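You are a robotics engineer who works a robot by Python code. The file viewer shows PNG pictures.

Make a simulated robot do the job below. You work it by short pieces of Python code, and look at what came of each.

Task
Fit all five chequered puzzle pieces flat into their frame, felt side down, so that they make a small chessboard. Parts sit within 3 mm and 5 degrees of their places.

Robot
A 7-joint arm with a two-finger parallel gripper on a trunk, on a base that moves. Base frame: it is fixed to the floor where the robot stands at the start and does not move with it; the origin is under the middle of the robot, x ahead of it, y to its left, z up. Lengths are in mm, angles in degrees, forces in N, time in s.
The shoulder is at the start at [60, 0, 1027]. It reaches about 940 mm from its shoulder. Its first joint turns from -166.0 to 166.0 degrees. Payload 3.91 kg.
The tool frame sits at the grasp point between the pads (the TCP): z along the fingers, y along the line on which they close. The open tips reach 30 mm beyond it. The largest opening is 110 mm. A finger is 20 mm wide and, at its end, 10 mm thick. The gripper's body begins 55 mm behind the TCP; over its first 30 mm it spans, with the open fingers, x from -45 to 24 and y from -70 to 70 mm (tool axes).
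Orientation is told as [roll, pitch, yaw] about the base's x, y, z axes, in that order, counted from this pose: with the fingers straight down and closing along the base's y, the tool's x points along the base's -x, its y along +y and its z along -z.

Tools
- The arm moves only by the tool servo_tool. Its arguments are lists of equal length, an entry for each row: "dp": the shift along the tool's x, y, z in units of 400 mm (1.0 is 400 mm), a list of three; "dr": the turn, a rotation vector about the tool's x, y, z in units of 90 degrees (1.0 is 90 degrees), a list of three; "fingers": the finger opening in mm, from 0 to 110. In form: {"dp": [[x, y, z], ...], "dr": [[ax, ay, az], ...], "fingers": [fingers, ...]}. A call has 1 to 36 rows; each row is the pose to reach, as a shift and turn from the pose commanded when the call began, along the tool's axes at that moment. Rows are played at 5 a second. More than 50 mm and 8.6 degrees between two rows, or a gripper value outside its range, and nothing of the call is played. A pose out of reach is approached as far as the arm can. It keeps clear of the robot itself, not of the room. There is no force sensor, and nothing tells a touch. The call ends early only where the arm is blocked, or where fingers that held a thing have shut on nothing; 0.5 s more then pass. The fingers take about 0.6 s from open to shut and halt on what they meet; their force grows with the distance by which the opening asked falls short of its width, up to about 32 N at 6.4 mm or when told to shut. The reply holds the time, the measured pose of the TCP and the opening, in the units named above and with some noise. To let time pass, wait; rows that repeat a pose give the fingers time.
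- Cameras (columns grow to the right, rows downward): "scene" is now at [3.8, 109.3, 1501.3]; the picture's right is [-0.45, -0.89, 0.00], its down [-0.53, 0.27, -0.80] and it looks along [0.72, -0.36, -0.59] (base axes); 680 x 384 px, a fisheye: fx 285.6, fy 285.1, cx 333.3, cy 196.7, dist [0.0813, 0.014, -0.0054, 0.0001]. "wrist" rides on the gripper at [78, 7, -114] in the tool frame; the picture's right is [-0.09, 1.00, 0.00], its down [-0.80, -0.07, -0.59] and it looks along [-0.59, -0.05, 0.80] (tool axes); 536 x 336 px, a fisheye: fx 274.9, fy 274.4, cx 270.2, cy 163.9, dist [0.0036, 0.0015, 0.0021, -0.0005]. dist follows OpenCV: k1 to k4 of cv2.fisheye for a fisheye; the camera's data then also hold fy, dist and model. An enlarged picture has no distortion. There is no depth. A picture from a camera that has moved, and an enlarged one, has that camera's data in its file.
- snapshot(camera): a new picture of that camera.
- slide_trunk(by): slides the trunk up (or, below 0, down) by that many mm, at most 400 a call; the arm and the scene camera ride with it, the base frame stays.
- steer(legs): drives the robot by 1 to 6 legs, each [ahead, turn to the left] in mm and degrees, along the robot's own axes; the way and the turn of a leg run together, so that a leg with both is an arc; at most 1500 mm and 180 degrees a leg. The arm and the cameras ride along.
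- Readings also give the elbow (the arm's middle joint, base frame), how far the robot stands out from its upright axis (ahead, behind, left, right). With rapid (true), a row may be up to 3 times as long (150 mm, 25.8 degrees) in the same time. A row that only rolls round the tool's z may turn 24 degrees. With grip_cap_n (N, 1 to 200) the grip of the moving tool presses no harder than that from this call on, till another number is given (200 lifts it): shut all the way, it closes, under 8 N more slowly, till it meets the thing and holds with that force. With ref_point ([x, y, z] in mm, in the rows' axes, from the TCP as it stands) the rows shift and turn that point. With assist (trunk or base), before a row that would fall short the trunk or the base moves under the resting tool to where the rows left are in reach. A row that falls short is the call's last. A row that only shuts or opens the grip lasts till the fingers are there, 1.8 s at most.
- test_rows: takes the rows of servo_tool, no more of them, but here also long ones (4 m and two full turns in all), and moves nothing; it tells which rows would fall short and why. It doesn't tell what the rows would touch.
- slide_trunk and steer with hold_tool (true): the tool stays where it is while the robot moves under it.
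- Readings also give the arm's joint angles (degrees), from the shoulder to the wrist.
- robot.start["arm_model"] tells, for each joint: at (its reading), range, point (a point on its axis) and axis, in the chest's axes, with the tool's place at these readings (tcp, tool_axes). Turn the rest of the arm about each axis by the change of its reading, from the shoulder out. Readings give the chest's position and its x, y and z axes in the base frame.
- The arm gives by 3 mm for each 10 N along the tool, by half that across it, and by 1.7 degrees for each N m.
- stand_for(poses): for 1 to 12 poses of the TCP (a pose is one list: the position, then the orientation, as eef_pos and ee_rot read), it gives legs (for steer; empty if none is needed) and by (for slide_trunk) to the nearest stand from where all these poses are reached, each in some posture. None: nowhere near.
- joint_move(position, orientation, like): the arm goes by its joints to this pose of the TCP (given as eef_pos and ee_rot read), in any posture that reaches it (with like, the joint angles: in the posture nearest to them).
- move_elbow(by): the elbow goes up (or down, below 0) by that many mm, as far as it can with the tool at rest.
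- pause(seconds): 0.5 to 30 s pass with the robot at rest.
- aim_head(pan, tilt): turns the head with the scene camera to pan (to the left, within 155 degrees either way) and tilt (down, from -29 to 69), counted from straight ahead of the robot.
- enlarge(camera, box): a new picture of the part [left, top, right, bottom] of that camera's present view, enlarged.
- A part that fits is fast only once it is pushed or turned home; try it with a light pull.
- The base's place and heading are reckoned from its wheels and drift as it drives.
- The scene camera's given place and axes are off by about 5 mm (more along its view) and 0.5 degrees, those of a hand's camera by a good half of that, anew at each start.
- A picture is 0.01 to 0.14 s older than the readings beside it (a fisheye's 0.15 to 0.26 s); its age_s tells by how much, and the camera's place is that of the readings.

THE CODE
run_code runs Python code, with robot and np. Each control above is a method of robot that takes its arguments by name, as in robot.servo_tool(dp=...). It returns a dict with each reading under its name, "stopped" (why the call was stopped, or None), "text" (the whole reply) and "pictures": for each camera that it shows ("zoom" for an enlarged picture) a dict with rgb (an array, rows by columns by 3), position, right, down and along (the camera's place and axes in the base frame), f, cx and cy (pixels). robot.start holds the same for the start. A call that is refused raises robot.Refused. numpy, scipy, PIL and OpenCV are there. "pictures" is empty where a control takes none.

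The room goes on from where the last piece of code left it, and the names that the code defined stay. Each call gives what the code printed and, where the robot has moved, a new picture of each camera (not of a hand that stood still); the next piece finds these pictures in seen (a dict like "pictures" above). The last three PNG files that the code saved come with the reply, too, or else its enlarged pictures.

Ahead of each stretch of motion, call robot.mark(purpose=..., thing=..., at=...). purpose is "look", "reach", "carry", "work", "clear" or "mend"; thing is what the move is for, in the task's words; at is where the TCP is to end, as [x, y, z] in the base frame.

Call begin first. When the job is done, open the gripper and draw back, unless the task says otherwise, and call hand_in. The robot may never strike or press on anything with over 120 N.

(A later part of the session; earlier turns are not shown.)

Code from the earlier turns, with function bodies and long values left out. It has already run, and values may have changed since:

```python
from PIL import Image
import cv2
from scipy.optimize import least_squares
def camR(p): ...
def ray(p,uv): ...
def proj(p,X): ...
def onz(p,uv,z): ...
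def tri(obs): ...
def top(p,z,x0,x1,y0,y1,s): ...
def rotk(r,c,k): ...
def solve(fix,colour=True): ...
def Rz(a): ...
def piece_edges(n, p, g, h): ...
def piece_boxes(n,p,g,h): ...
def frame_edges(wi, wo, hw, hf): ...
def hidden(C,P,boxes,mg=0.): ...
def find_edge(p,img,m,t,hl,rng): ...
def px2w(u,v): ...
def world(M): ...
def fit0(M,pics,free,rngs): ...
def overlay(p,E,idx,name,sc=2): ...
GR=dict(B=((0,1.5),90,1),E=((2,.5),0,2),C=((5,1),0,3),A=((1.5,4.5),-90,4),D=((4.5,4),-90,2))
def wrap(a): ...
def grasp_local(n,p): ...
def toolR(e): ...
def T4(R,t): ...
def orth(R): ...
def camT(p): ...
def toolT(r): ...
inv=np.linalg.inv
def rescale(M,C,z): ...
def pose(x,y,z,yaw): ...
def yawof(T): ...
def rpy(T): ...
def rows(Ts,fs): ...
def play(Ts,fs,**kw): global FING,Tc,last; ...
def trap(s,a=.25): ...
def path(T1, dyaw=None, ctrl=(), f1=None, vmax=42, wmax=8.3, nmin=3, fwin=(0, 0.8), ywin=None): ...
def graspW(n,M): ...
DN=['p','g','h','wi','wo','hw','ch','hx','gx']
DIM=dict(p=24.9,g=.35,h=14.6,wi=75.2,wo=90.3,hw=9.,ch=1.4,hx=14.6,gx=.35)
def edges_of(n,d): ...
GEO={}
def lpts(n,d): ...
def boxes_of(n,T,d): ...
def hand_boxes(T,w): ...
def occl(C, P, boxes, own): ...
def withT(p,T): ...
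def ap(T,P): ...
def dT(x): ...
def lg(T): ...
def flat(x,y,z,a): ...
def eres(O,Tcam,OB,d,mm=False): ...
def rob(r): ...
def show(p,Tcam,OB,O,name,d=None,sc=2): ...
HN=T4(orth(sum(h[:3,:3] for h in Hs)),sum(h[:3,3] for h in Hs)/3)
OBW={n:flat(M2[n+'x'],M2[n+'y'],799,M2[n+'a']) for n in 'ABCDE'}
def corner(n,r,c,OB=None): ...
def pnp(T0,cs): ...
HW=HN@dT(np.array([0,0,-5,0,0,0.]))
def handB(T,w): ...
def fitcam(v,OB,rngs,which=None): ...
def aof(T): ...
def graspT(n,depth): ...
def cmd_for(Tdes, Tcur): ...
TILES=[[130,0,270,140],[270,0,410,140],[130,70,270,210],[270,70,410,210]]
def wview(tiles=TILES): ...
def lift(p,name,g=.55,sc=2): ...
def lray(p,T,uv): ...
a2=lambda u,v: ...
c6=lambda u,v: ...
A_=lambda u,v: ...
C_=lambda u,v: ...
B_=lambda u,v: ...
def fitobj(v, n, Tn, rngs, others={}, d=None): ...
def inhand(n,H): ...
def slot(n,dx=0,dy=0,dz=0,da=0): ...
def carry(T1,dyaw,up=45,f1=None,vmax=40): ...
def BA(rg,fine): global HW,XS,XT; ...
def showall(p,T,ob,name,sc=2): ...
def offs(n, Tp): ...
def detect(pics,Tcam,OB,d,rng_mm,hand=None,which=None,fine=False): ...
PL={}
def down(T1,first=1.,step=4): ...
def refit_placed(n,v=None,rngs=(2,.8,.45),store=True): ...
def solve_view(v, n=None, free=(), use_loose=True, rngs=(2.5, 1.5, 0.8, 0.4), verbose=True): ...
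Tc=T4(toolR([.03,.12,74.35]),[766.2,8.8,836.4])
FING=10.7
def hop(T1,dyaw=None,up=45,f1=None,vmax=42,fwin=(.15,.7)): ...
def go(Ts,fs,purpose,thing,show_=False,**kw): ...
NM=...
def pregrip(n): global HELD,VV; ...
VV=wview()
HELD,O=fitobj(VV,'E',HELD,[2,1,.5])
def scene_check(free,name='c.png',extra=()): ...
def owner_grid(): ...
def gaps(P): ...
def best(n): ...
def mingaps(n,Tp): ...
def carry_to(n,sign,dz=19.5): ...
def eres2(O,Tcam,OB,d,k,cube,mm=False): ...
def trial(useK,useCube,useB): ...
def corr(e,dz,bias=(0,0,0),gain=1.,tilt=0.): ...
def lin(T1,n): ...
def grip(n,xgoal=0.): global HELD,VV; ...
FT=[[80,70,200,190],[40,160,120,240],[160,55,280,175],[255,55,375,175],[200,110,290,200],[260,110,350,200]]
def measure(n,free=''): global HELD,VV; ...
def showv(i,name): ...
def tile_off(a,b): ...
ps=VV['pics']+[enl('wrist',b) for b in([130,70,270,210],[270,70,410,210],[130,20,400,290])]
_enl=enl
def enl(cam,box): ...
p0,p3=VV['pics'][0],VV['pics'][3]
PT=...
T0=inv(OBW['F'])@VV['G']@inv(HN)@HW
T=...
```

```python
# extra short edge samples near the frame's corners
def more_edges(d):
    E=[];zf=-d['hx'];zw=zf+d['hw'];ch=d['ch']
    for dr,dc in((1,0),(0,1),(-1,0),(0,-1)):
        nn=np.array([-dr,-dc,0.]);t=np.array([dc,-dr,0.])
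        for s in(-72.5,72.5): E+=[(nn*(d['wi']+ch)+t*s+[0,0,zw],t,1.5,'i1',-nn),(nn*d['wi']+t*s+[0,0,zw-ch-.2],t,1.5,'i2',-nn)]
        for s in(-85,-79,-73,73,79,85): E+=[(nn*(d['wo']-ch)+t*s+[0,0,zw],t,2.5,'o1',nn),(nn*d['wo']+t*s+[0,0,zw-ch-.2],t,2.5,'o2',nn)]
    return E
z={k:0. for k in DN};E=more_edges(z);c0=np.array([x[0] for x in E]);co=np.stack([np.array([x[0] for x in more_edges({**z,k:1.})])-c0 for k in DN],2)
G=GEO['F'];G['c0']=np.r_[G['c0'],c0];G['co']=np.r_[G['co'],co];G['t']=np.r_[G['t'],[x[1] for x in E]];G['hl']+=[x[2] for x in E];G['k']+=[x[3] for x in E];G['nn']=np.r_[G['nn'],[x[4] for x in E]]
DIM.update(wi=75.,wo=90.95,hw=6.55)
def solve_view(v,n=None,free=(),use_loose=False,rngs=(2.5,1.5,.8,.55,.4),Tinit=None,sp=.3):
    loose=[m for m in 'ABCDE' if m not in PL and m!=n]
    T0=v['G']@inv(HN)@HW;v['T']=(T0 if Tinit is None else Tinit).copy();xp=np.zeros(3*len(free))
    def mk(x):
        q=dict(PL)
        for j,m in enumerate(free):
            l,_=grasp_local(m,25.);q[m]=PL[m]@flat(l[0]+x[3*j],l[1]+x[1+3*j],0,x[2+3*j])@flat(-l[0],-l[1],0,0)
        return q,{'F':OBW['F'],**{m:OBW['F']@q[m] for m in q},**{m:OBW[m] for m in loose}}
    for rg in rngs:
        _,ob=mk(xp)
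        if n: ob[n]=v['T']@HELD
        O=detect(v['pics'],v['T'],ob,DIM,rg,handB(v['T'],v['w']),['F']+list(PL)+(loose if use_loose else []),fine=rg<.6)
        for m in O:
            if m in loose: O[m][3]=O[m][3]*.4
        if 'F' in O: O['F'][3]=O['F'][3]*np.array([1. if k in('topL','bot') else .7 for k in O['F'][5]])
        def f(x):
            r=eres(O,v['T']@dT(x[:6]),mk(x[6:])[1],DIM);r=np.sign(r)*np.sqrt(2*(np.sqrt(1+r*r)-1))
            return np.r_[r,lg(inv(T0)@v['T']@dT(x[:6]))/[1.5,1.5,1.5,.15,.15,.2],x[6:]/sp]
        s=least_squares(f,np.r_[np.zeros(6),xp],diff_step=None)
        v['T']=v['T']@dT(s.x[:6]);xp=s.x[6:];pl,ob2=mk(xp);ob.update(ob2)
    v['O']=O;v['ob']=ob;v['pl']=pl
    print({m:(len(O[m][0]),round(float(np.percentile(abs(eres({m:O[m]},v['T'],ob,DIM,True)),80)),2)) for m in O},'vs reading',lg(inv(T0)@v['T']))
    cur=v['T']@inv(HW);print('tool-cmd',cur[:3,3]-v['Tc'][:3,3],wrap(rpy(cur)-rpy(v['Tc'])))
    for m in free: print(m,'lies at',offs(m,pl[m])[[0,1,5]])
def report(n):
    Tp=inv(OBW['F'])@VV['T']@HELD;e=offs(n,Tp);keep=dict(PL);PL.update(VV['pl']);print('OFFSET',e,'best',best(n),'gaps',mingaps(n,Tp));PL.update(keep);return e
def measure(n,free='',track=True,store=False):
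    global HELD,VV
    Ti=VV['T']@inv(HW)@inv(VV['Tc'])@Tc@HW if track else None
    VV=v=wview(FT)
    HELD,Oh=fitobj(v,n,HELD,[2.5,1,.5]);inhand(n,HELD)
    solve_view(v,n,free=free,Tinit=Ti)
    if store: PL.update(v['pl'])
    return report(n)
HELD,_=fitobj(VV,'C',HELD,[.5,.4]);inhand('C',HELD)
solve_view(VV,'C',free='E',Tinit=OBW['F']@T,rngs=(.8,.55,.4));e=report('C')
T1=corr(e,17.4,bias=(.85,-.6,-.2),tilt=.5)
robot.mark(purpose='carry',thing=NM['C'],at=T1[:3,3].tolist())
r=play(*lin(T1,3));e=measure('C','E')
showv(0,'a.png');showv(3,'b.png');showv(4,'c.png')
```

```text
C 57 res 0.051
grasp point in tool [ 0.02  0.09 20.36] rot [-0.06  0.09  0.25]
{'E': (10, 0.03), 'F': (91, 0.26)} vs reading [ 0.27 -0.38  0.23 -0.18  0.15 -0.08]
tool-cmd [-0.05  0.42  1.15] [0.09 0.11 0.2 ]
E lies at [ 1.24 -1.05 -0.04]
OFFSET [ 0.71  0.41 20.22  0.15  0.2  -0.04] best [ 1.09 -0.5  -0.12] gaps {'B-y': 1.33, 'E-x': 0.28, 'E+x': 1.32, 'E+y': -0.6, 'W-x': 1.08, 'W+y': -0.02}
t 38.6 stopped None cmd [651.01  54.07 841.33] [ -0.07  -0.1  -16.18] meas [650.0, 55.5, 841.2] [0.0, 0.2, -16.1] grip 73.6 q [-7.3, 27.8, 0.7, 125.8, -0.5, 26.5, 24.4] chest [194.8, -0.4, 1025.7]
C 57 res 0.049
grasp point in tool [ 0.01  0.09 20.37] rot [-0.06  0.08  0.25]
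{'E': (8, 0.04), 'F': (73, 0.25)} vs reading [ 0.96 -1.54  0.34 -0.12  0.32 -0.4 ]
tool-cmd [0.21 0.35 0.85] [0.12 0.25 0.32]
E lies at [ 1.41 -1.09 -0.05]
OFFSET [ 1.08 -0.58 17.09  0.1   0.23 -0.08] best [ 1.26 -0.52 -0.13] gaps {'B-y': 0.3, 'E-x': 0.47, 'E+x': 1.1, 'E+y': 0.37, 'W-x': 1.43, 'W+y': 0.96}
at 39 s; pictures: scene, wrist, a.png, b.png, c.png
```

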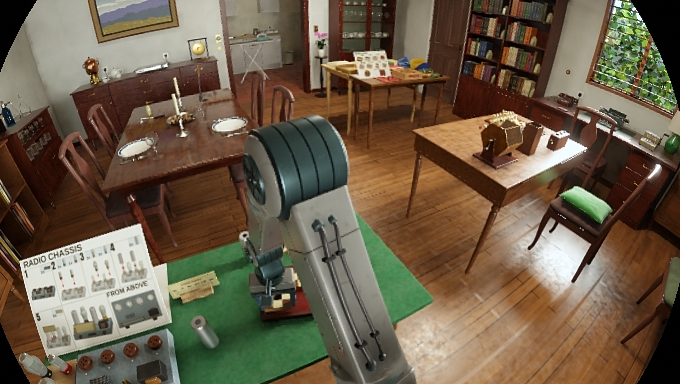

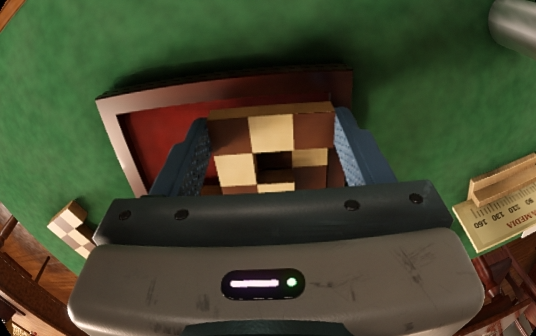

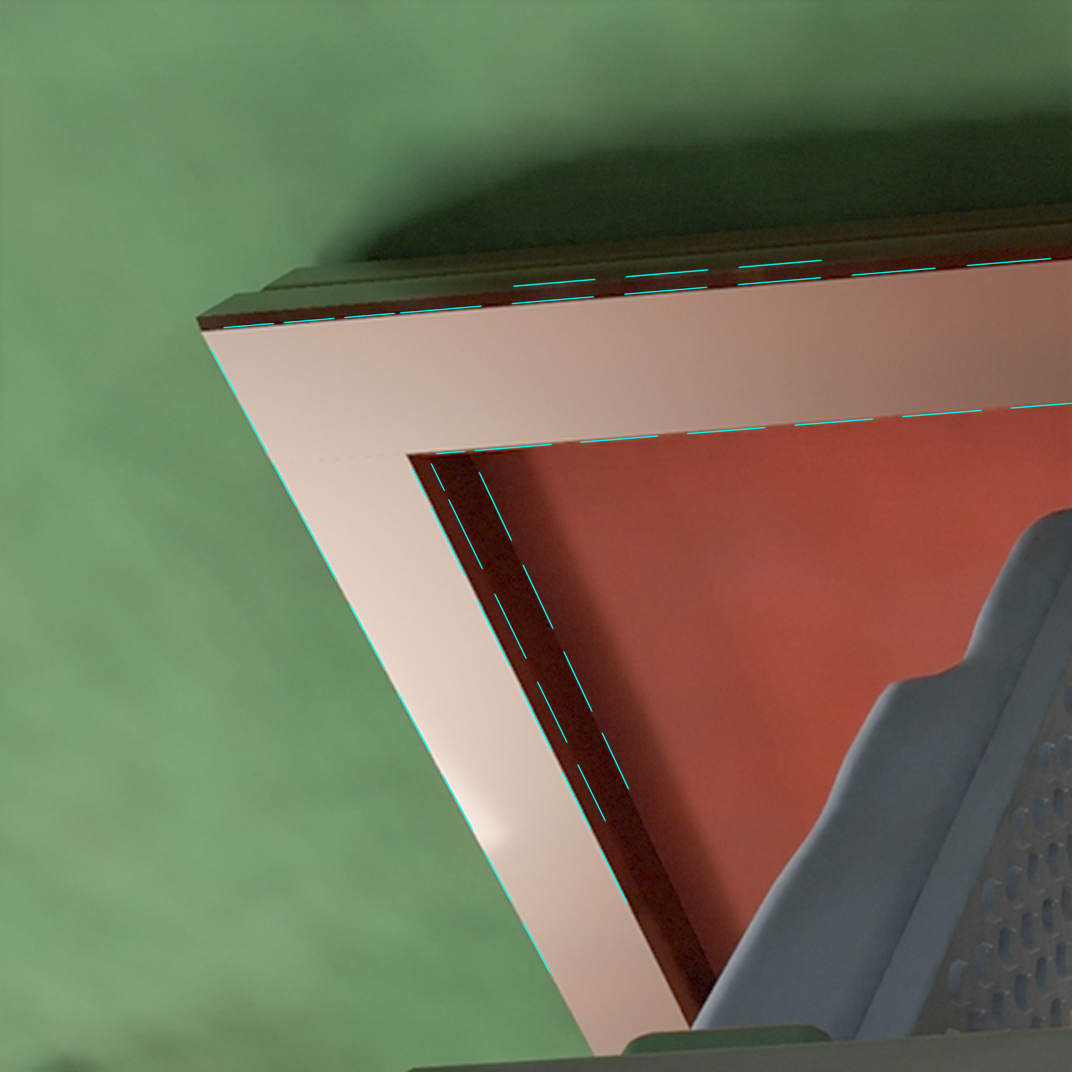

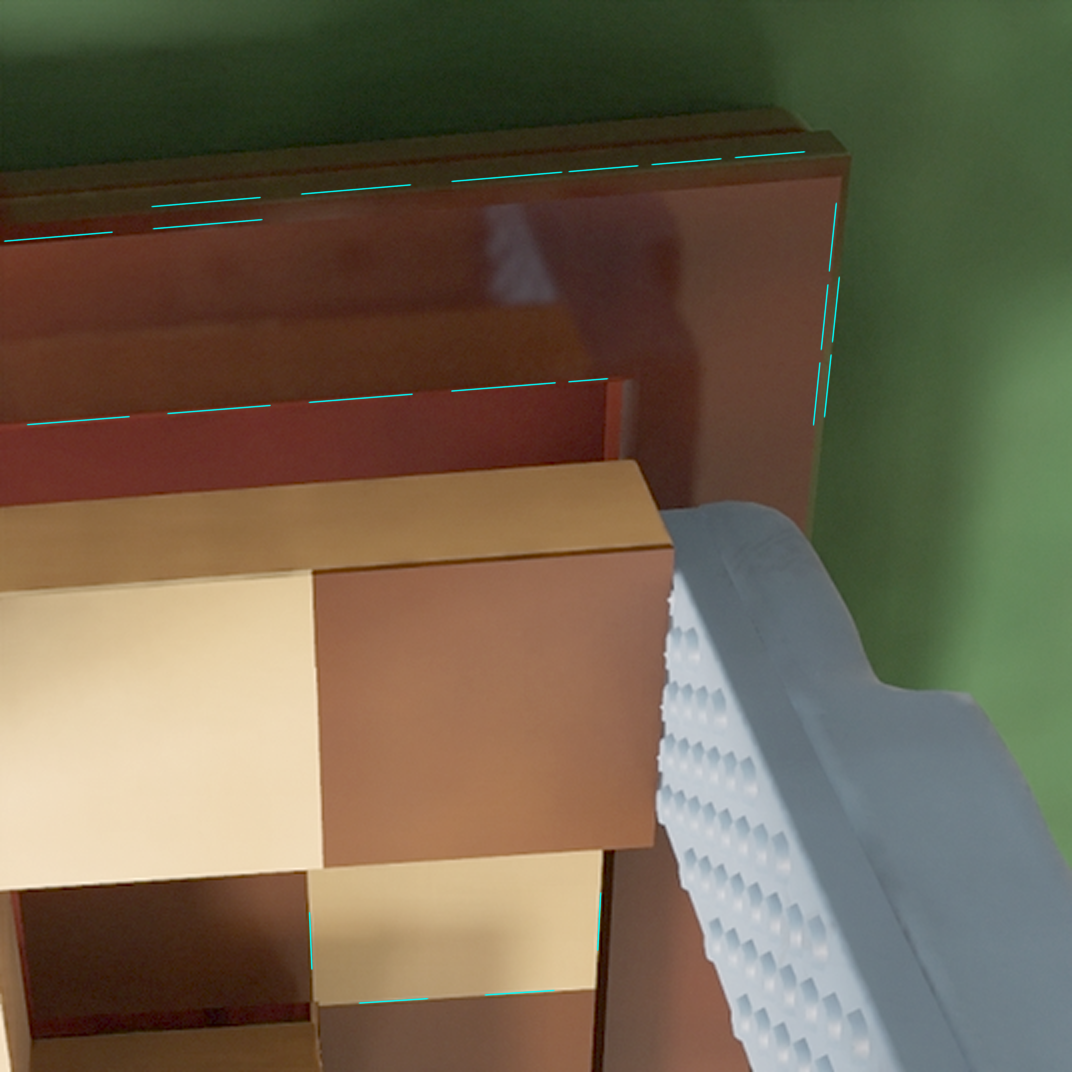

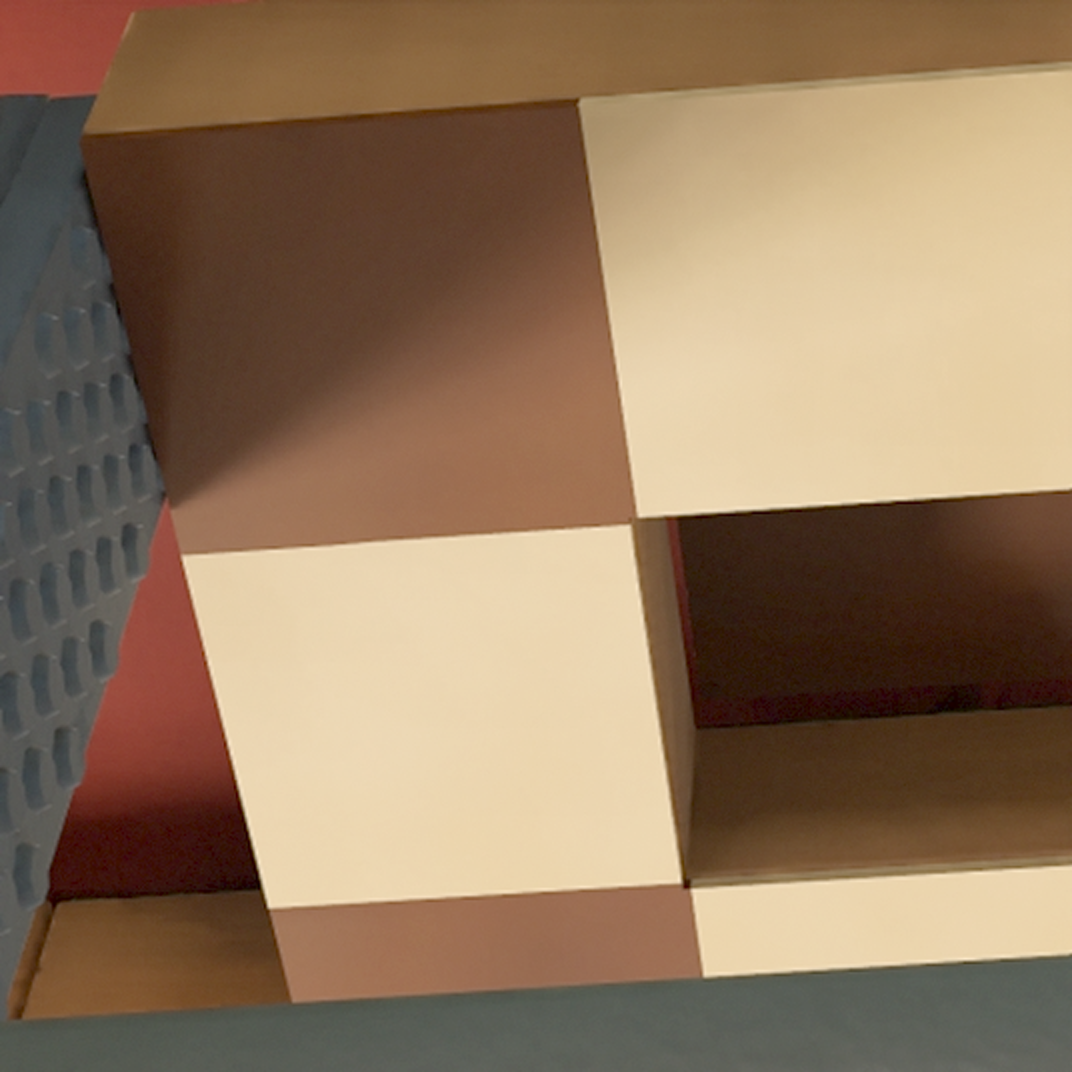

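```python
T1=corr(e,11.5,bias=(1.2,-.8,-.12))
r=play(*down(T1,first=.4,step=1.4));e=measure('C','E')
showv(3,'b.png')
```

```text
t 39.9 stopped None cmd [651.06  53.82 835.74] [ -0.07  -0.1  -16.21] meas [650.4, 54.9, 836.0] [0.0, 0.2, -16.0] grip 73.6 q [-7.2, 28.8, 0.7, 125.8, -0.5, 25.5, 24.3] chest [194.9, -0.2, 1025.6]
C 51 res 0.058
grasp point in tool [ 0.41  0.11 20.22] rot [ 0.56 -2.47  0.57]
{'E': (15, 0.08), 'F': (84, 0.25)} vs reading [ 1.52  0.27 -1.02 -0.21  0.13 -0.14]
tool-cmd [0.52 0.42 0.41] [0.07 0.17 0.19]
E lies at [ 1.07 -1.19 -0.32]
OFFSET [ 1.12 -0.64 11.22 -0.57 -2.39 -0.57] best [ 0.86 -0.4  -0.25] gaps {'B-y': -0.46, 'E-x': 0.83, 'E+x': 0.53, 'E+y': 0.72, 'W-x': 1.16, 'W+y': 0.93}
at 40 s; pictures: scene, wrist, b.png
```

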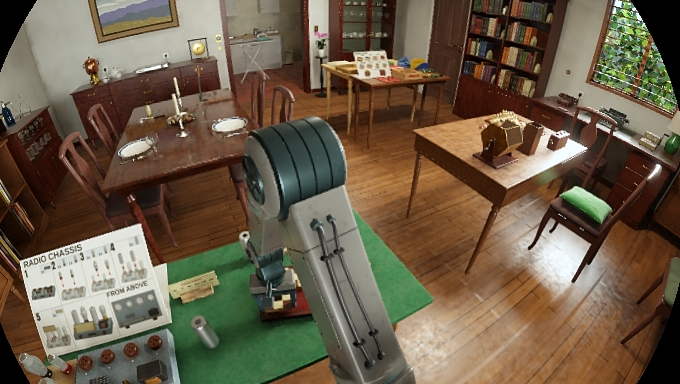

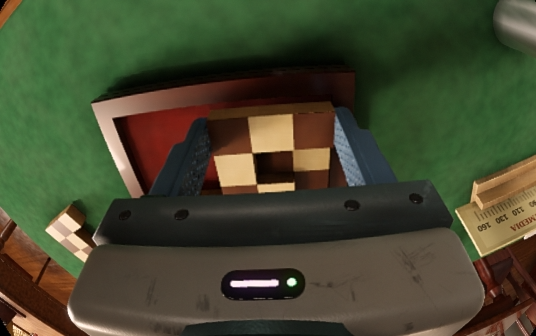

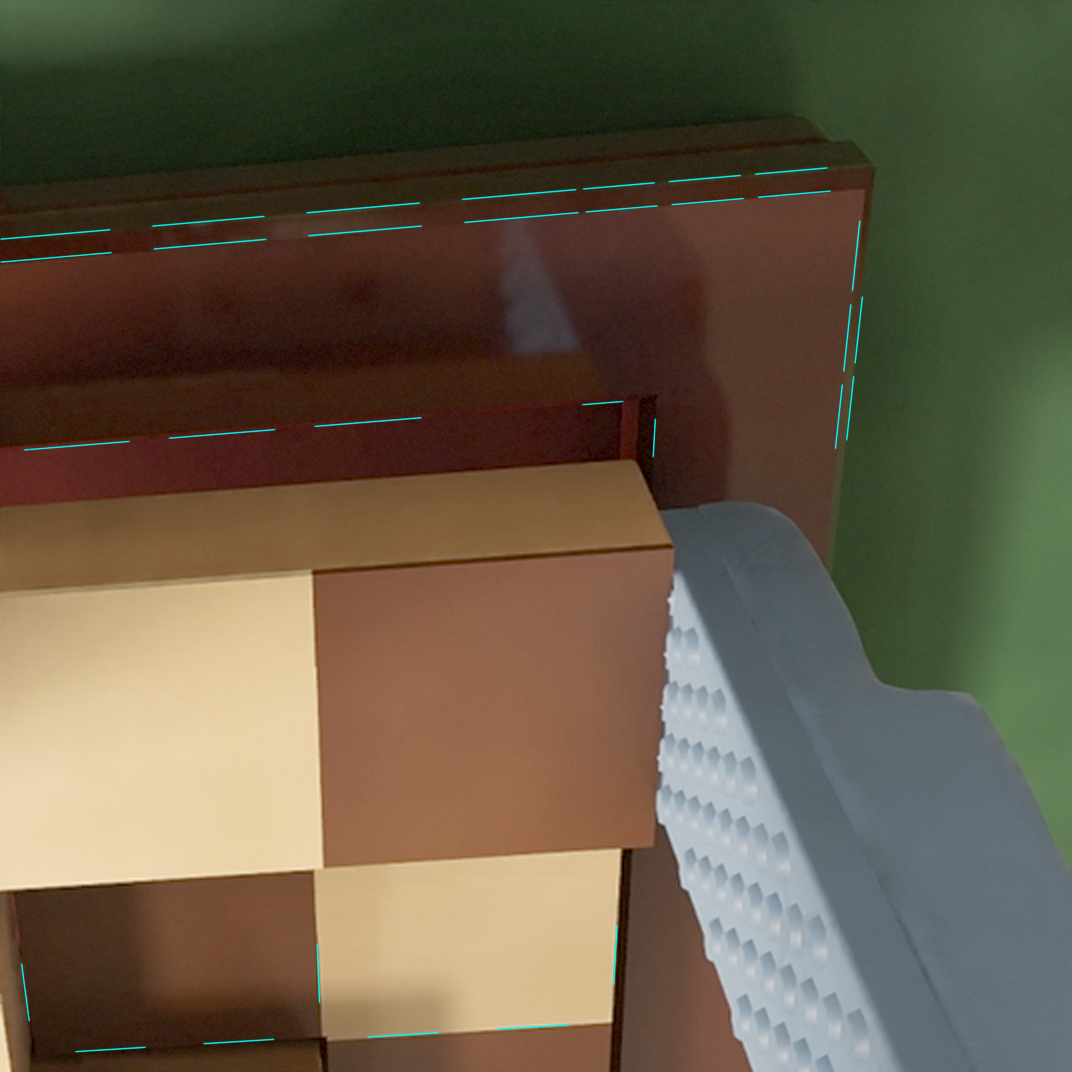

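```python
def held_fit(v,n,H,Tcam,rngs=(2.5,1,.5)):
    Ti=inv(Tcam);oth={'F':Ti@OBW['F'],**{m:Ti@OBW['F']@PL[m] for m in PL}}
    return fitobj(v,n,H,rngs,oth)
HELD,Oh=held_fit(VV,'C',HELD,VV['T']);inhand('C',HELD)
solve_view(VV,'C',free='E',Tinit=VV['T'],rngs=(.55,.4));e=report('C')
def measure(n,free='',track=True,store=False):
    global HELD,VV
    Ti=VV['T']@inv(HW)@inv(VV['Tc'])@Tc@HW if track else None
    VV=v=wview(FT)
    HELD,Oh=held_fit(v,n,HELD,Ti if track else v['T']);inhand(n,HELD)
    solve_view(v,n,free=free,Tinit=Ti)
    if store: PL.update(v['pl'])
    return report(n)
showv(4,'c.png')
```

```text
C 45 res 0.02
grasp point in tool [ 0.17  0.1  20.36] rot [ 0.06 -1.14  0.32]
{'E': (13, 0.06), 'F': (84, 0.21)} vs reading [ 1.31  0.37 -1.15 -0.16  0.17 -0.06]
tool-cmd [0.42 0.34 0.51] [0.15 0.21 0.15]
E lies at [ 1.05 -1.28 -0.39]
OFFSET [ 1.26 -0.74 11.18  0.01 -1.03 -0.36] best [ 0.83 -0.41 -0.27] gaps {'B-y': -0.26, 'E-x': 1.09, 'E+x': 0.49, 'E+y': 0.72, 'W-x': 1.43, 'W+y': 1.06}
at 40 s; pictures: c.png
```

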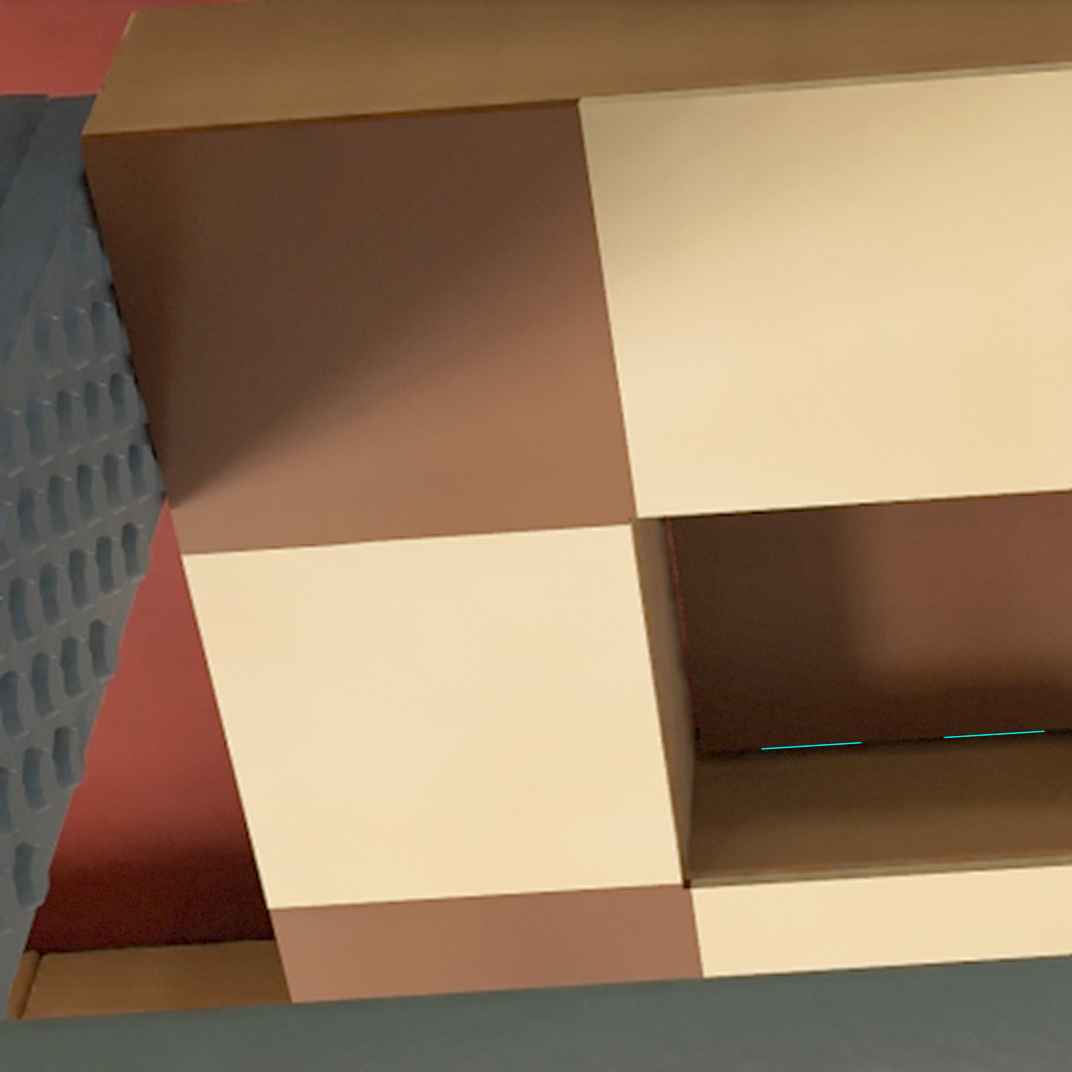

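```python
e[5]=-.25
Ta=corr(e,6,bias=(1.0,-.5,-.15));Tb=corr(e,2.8,bias=(.7,.15,0))
Ts,_=lin(Ta,2);D=lg(inv(Ta)@Tb);Ts+=[Ta@dT(D*.5),Tb]
r=play(Ts,[FING]*4);e=measure('C','E')
showv(3,'b.png')
```

```text
t 41.0 stopped None cmd [650.76  54.83 827.36] [ -0.07  -0.1  -15.96] meas [650.5, 53.5, 828.1] [0.1, 0.1, -16.1] grip 73.6 q [-7.0, 29.9, 0.8, 125.9, -0.5, 24.2, 24.1] chest [194.7, -0.4, 1025.7]
C 30 res 0.068
grasp point in tool [ 2.92  0.21 15.5 ] rot [-4.03  2.26 -2.39]
{'E': (4, 0.05), 'F': (77, 0.22)} vs reading [ 2.22 -0.35 -0.95 -0.1   0.12  0.01]
tool-cmd [ 0.88 -0.31  1.7 ] [ 0.25  0.13 -0.11]
E lies at [ 0.7  -0.62 -0.18]
OFFSET [-1.4  -0.21  8.85  4.21  2.29  2.35] best [ 0.54 -0.14 -0.21] gaps {'B-y': 3.56, 'E-x': -1.83, 'E+x': 1.42, 'E+y': -3.39, 'W-x': -2.43, 'W+y': 0.23}
at 41 s; pictures: scene, wrist, b.png
```

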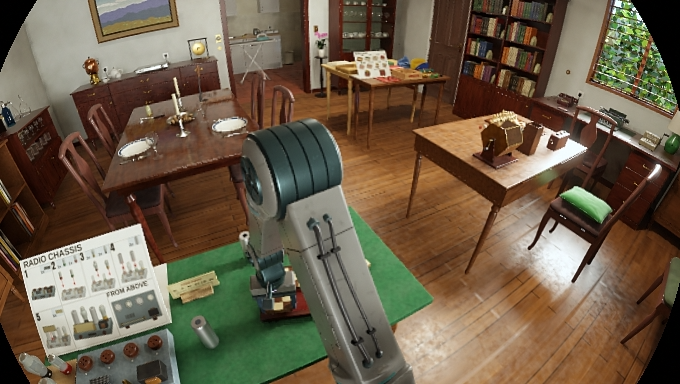

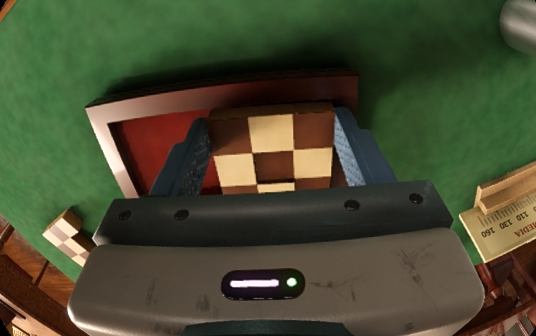

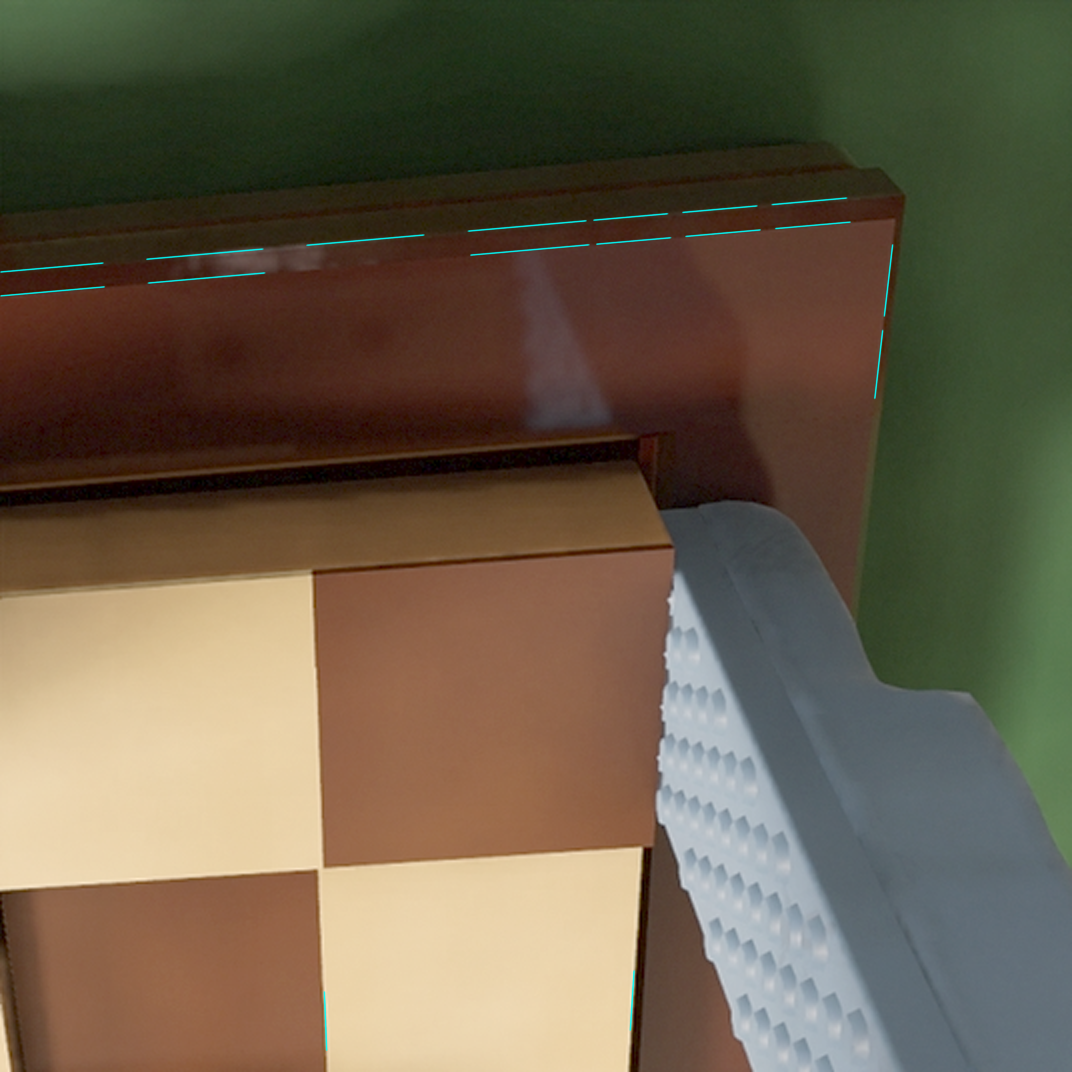

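```python
def mkheld(n,g,rot):
    l,ya=grasp_local(n,25.);return inv(HW)@dT(np.r_[g,rot])@inv(T4(toolR([0,0,ya]),l))
HELD=mkheld('C',[.1,.1,20.36],[0,-.5,.28])
def held_check(v,n,Tcam):
    Ti=inv(Tcam);ob={'F':Ti@OBW['F'],**{m:Ti@OBW['F']@PL[m] for m in PL},n:HELD}
    O=detect(v['pics'],np.eye(4),ob,DIM,1.5,hand_boxes(inv(HW),v['w']),[n]);k=O[n][5]=='in';O[n]=[a[k] for a in O[n]]
    r=eres(O,np.eye(4),ob,DIM,True);print('held piece: square borders moved',len(r),np.percentile(abs(r),[50,90]))
def measure2(n,free='',store=False):
    global VV
    Ti=VV['T']@inv(HW)@inv(VV['Tc'])@Tc@HW;VV=v=wview(FT);held_check(v,n,Ti)
    solve_view(v,n,free=free,Tinit=Ti,rngs=(1.8,1.2,.8,.55,.4))
    if store: PL.update(v['pl'])
    return report(n)
held_check(VV,'C',VV['T']);solve_view(VV,'C',free='E',Tinit=VV['T'],rngs=(.8,.55,.4));e=report('C')
T1=corr(e,3.0,bias=(.8,.25,0))
r=play(*lin(T1,2));e=measure2('C','E');showv(3,'b.png')
```

```text
held piece: square borders moved 12 [0.02 0.04]
{'E': (5, 0.04), 'F': (88, 0.24)} vs reading [ 2.37 -0.34 -0.89 -0.09  0.08 -0.02]
tool-cmd [ 0.92 -0.27  1.64] [ 0.21  0.15 -0.11]
E lies at [ 1.05 -0.59 -0.16]
OFFSET [ 1.44 -0.27  3.92  0.13 -0.45 -0.33] best [ 0.88 -0.14 -0.2 ] gaps {'B-y': 0.25, 'E-x': 1.19, 'E+x': 0.27, 'E+y': 0.73, 'W-x': 1.63, 'W+y': 0.6}
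t 41.7 stopped None cmd [650.29  55.51 826.44] [ -0.07  -0.1  -15.63] meas [650.1, 54.5, 827.3] [0.0, -0.1, -15.7] grip 73.6 q [-7.4, 29.9, 0.6, 125.9, -0.7, 24.2, 24.2] chest [194.7, -0.5, 1025.7]
held piece: square borders moved 12 [0.03 0.04]
{'E': (6, 0.04), 'F': (87, 0.21)} vs reading [ 1.38 -0.63  0.1  -0.06  0.05  0.48]
tool-cmd [ 1.03 -0.77  1.1 ] [ 0.31 -0.01 -0.44]
E lies at [ 0.7  -0.48 -0.05]
OFFSET [ 1.1  -0.16  2.46  0.24 -0.61 -0.33] best [ 0.57 -0.14 -0.15] gaps {'B-y': 0.35, 'E-x': 1.15, 'E+x': 0.21, 'E+y': 0.62, 'W-x': 1.29, 'W+y': 0.49}
at 42 s; pictures: scene, wrist, b.png
```

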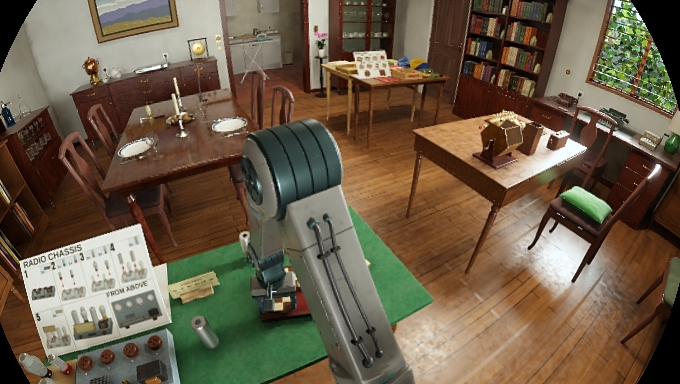

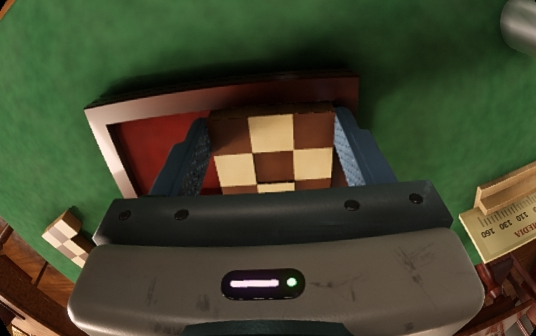

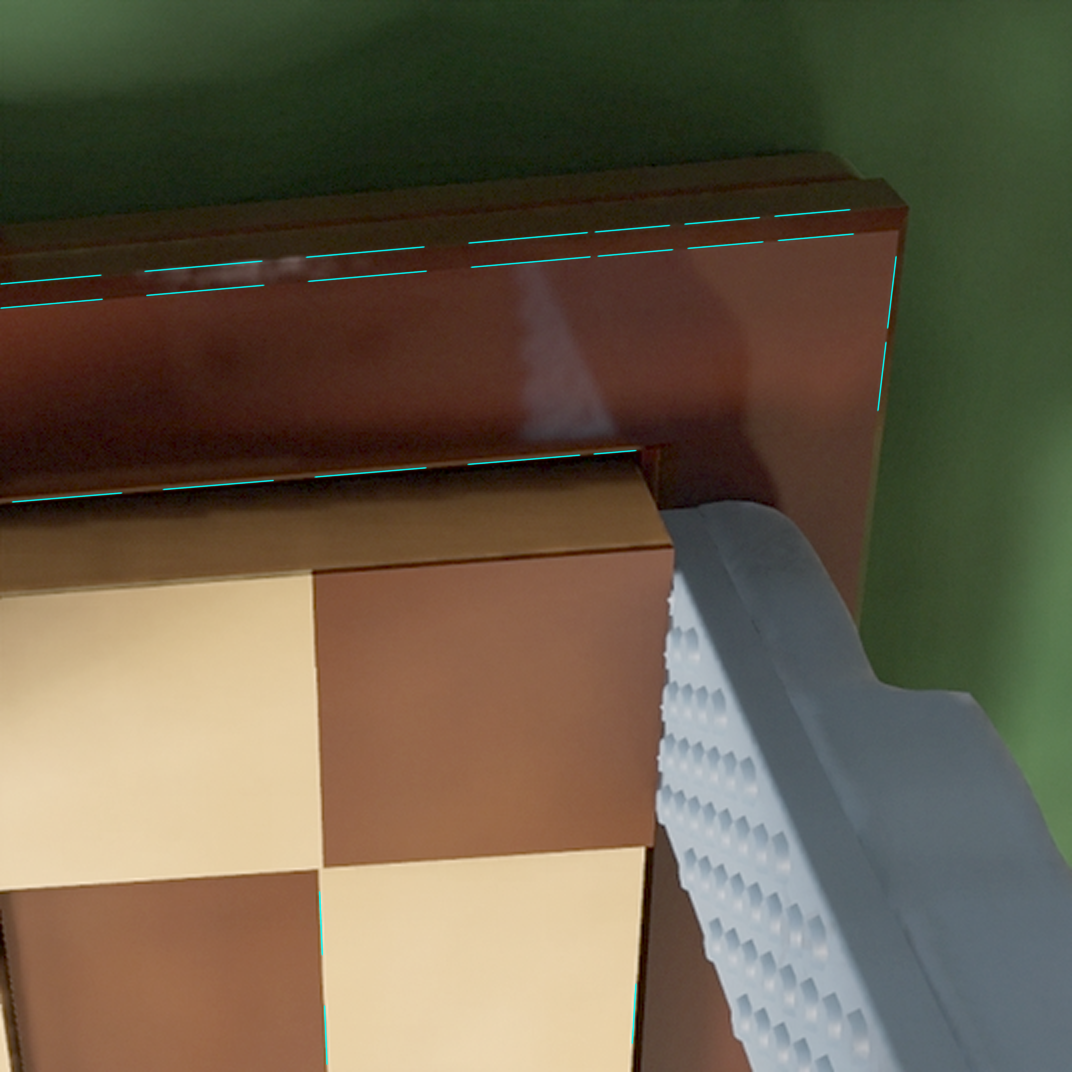

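```python
robot.mark(purpose='clear',thing=NM['C'],at=Tc[:3,3].tolist())
r=play([Tc],[84])
PL['C']=slot('C',.9,-.16,0,-.3)
GR['D']=((4.5,4.08),-90,2);GR['A']=((1.5,4.5),90,4)
T1=graspT('D',8.8)
r=go(*hop(T1,f1=72,up=50,vmax=38,fwin=(.3,.7)),'reach',NM['D'])
pregrip('D')
pl=scene_check('BEC')
```

```text
t 42.2 stopped None cmd [650.29  55.51 826.44] [ -0.07  -0.1  -15.63] meas [650.4, 54.9, 827.1] [0.1, 0.0, -15.7] grip 84.6 q [-7.2, 29.9, 0.8, 125.9, -0.6, 24.1, 24.0] chest [194.7, -0.4, 1025.6]
t 45.2 stopped None cmd [ 715.08 -231.76  815.75] [ 0.    0.   10.52] meas [715.9, -232.2, 815.6] [-0.2, 0.0, 10.8] grip 72.2 q [30.3, 42.0, 4.9, 102.6, -5.9, 35.6, -32.6] chest [194.8, -0.4, 1025.7]
D 65 res 0.031
grasp point in tool [ 0.9  -0.08 21.61] rot [-0.14 -0.13  0.2 ]
vs expected [ 0.44 -1.3  -0.02 -0.1   0.01 -0.12]
scene {'E': (20, 0.06), 'F': (71, 0.04), 'B': (26, 0.05), 'C': (14, 0.02)} frame shift [-0.67 -0.26  1.14 -0.02 -0.2  -0.07]
B lies at [ 0.37 -0.32  0.    0.    0.   -0.11]
E lies at [ 1.22 -0.55  0.    0.    0.   -0.29]
C lies at [ 1.33 -0.12  0.    0.    0.   -0.05]
at 45 s; pictures: scene, wrist, o1.png, c.png
```

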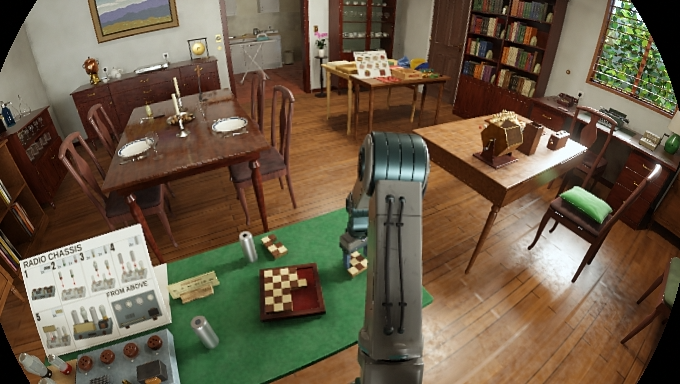

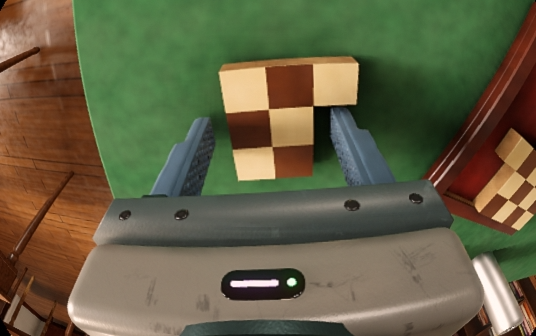

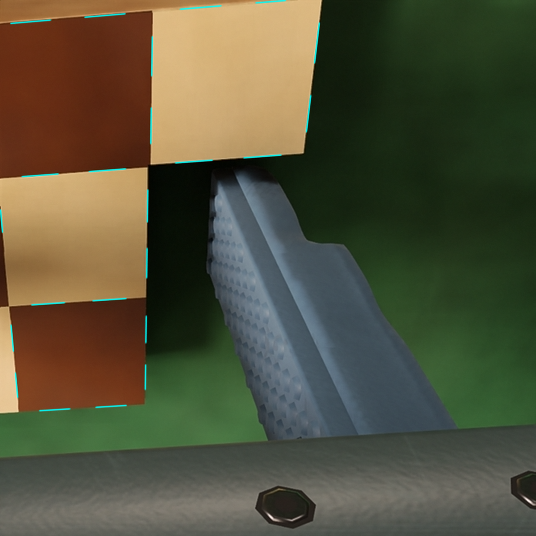

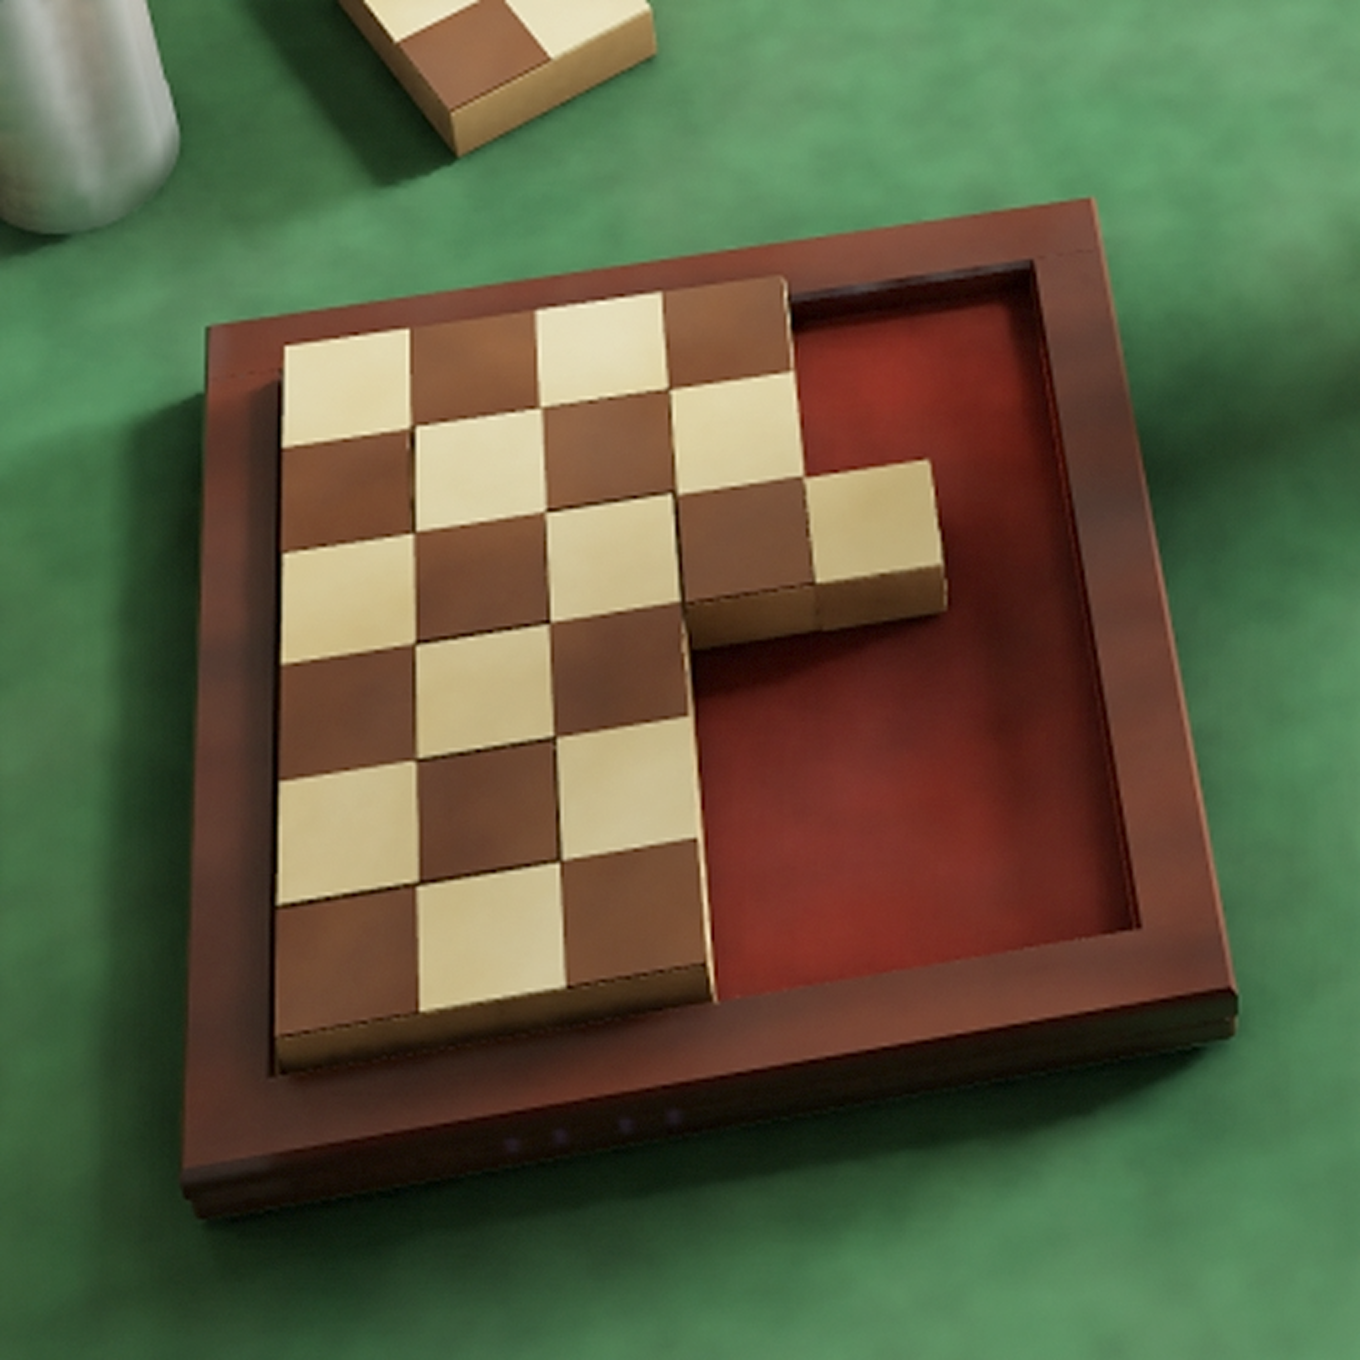

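```python
PL['B']=slot('B',.2,-.35,0,-.11);PL['E']=slot('E',1.,-.55,0,-.25);PL['C']=slot('C',1.1,-.15,0,-.1)
grip('D',.9)
def carry_to(n,sign,dz=19.5,b=None,up=38):
    b=best(n) if b is None else b;Td=OBW['F']@slot(n,b[0],b[1],dz,b[2])@inv(HW@HELD);T1=pose(*Td[:3,3],yawof(Td))
    dy=(yawof(T1)-yawof(Tc))%360-(360 if sign<0 else 0)
    return hop(T1,dy,up=up,vmax=36)
r=go(*carry_to('D',-1,dz=19,b=(-1,-1.2,0),up=30),'carry',NM['D'])
FT=[[370,0,500,130],[360,70,500,210]]+TILES
e=measure('D','BEC',track=False)
```

```text
t 46.5 stopped None cmd [ 715.09 -231.84  815.75] [ 0.    0.   10.52] meas [714.8, -231.8, 815.9] [-0.2, 0.0, 10.8] grip 48.2 q [30.3, 41.9, 4.9, 102.7, -5.9, 35.6, -32.6] chest [194.8, -0.5, 1025.7]
D 52 res 0.034
grasp point in tool [ 1.1   0.01 20.37] rot [-0.21 -0.25  0.19]
t 50.8 stopped None cmd [639.51 -24.11 844.08] [   0.      0.   -105.84] meas [639.5, -25.6, 845.3] [0.0, 0.2, -105.7] grip 48.2 q [-14.3, 27.8, -20.9, 128.4, 22.0, 27.1, 81.5] chest [194.8, -0.6, 1025.7]
D 52 res 0.024
grasp point in tool [ 1.07  0.   20.48] rot [-0.07  0.01  0.21]
{'E': (11, 0.05), 'F': (107, 0.15), 'B': (39, 0.08), 'C': (22, 0.03)} vs reading [ 1.23 -0.42  0.   -0.29 -0.11 -0.16]
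tool-cmd [ 0.95 -0.1   0.53] [-0.26  0.1   0.2 ]
B lies at [ 0.43 -0.78 -0.17]
E lies at [ 1.25 -1.08 -0.25]
C lies at [ 1.2  -0.7   0.09]
OFFSET [-0.08 -1.12 19.42  0.11  0.19  0.18] best [ 0.09 -0.28 -0.06] gaps {'B+x': 1.22, 'C+y': 1.16, 'W-x': 0.19, 'W-y': -0.8}
at 51 s; pictures: scene, wrist, 208_zoom.png, 209_zoom.png, 210_zoom.png
```

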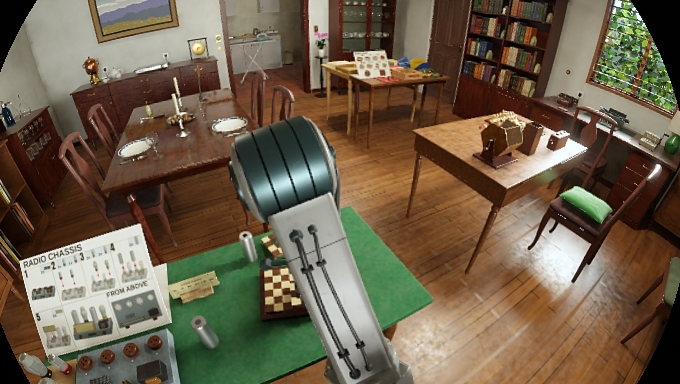

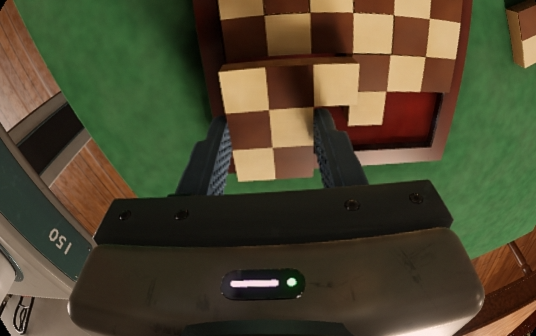

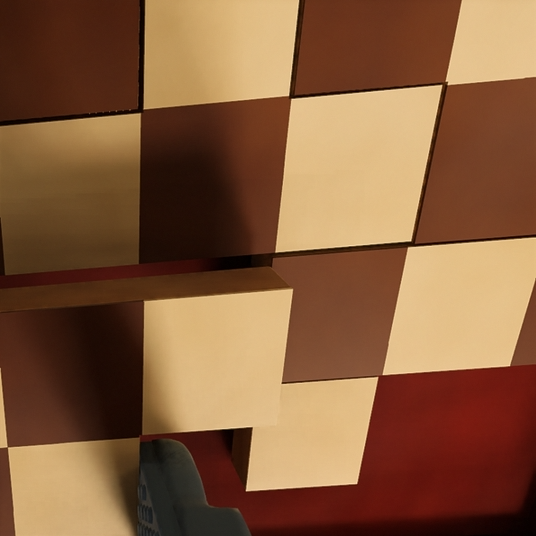

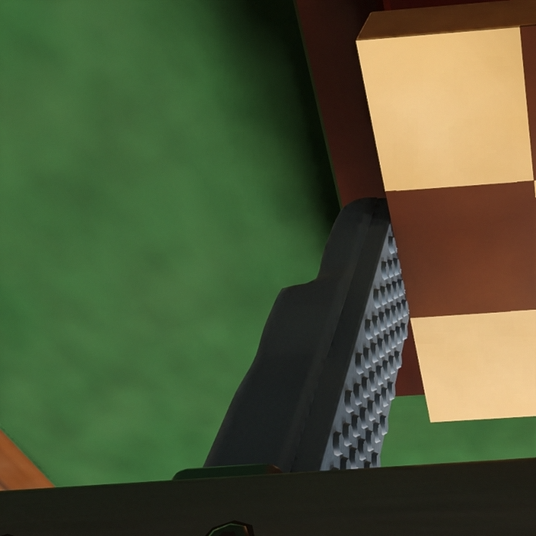

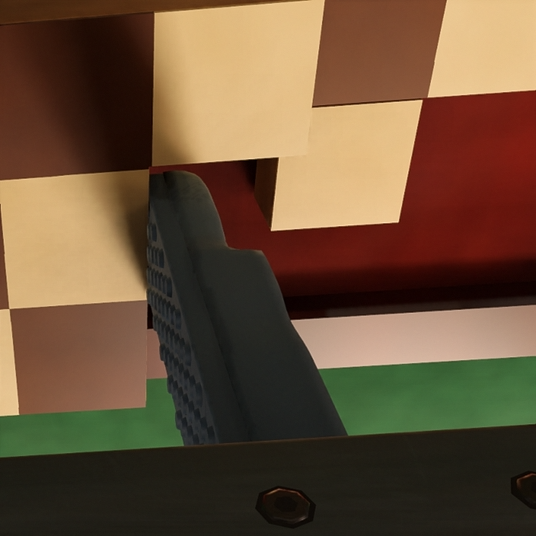

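```python
PL.update(VV['pl'])
def chain(*legs):
    Ts=[];A=Tc
    for B,n in legs:
        D=lg(inv(A)@B);Ts+=[A@dT(D*(i+1)/n) for i in range(n)];A=B
    return Ts,[FING]*len(Ts)
Ta=corr(e,12.5,bias=(e[0],e[1],0));Tb=corr(e,9.8,bias=(.3,.35,0))
robot.mark(purpose='carry',thing=NM['D'],at=Tb[:3,3].tolist())
r=play(*chain((Ta,3),(Tb,2)));e=measure2('D','BEC')
showv(5,'b.png')
```

```text
t 51.9 stopped None cmd [640.29 -22.8  834.46] [   0.      0.   -106.02] meas [638.8, -24.5, 835.4] [-0.1, 0.2, -106.0] grip 48.2 q [-13.7, 29.1, -20.0, 128.4, 23.1, 25.8, 81.0] chest [194.8, -0.4, 1025.7]
held piece: square borders moved 19 [0.03 0.05]
{'E': (11, 0.06), 'F': (90, 0.13), 'B': (38, 0.08), 'C': (20, 0.04)} vs reading [ 0.44  0.17 -0.74  0.05 -0.14 -0.18]
tool-cmd [ 0.28 -1.22  1.19] [-0.32  0.33 -0.14]
B lies at [ 0.41 -0.81 -0.16]
E lies at [ 1.25 -1.13 -0.24]
C lies at [ 1.21 -0.77  0.12]
OFFSET [-0.05 -0.83 10.46  0.34  0.24 -0.34] best [ 0.09 -0.31 -0.05] gaps {'B+x': 0.96, 'C+y': 0.69, 'W-x': 0.14, 'W-y': -0.57}
at 52 s; pictures: scene, wrist, b.png
```

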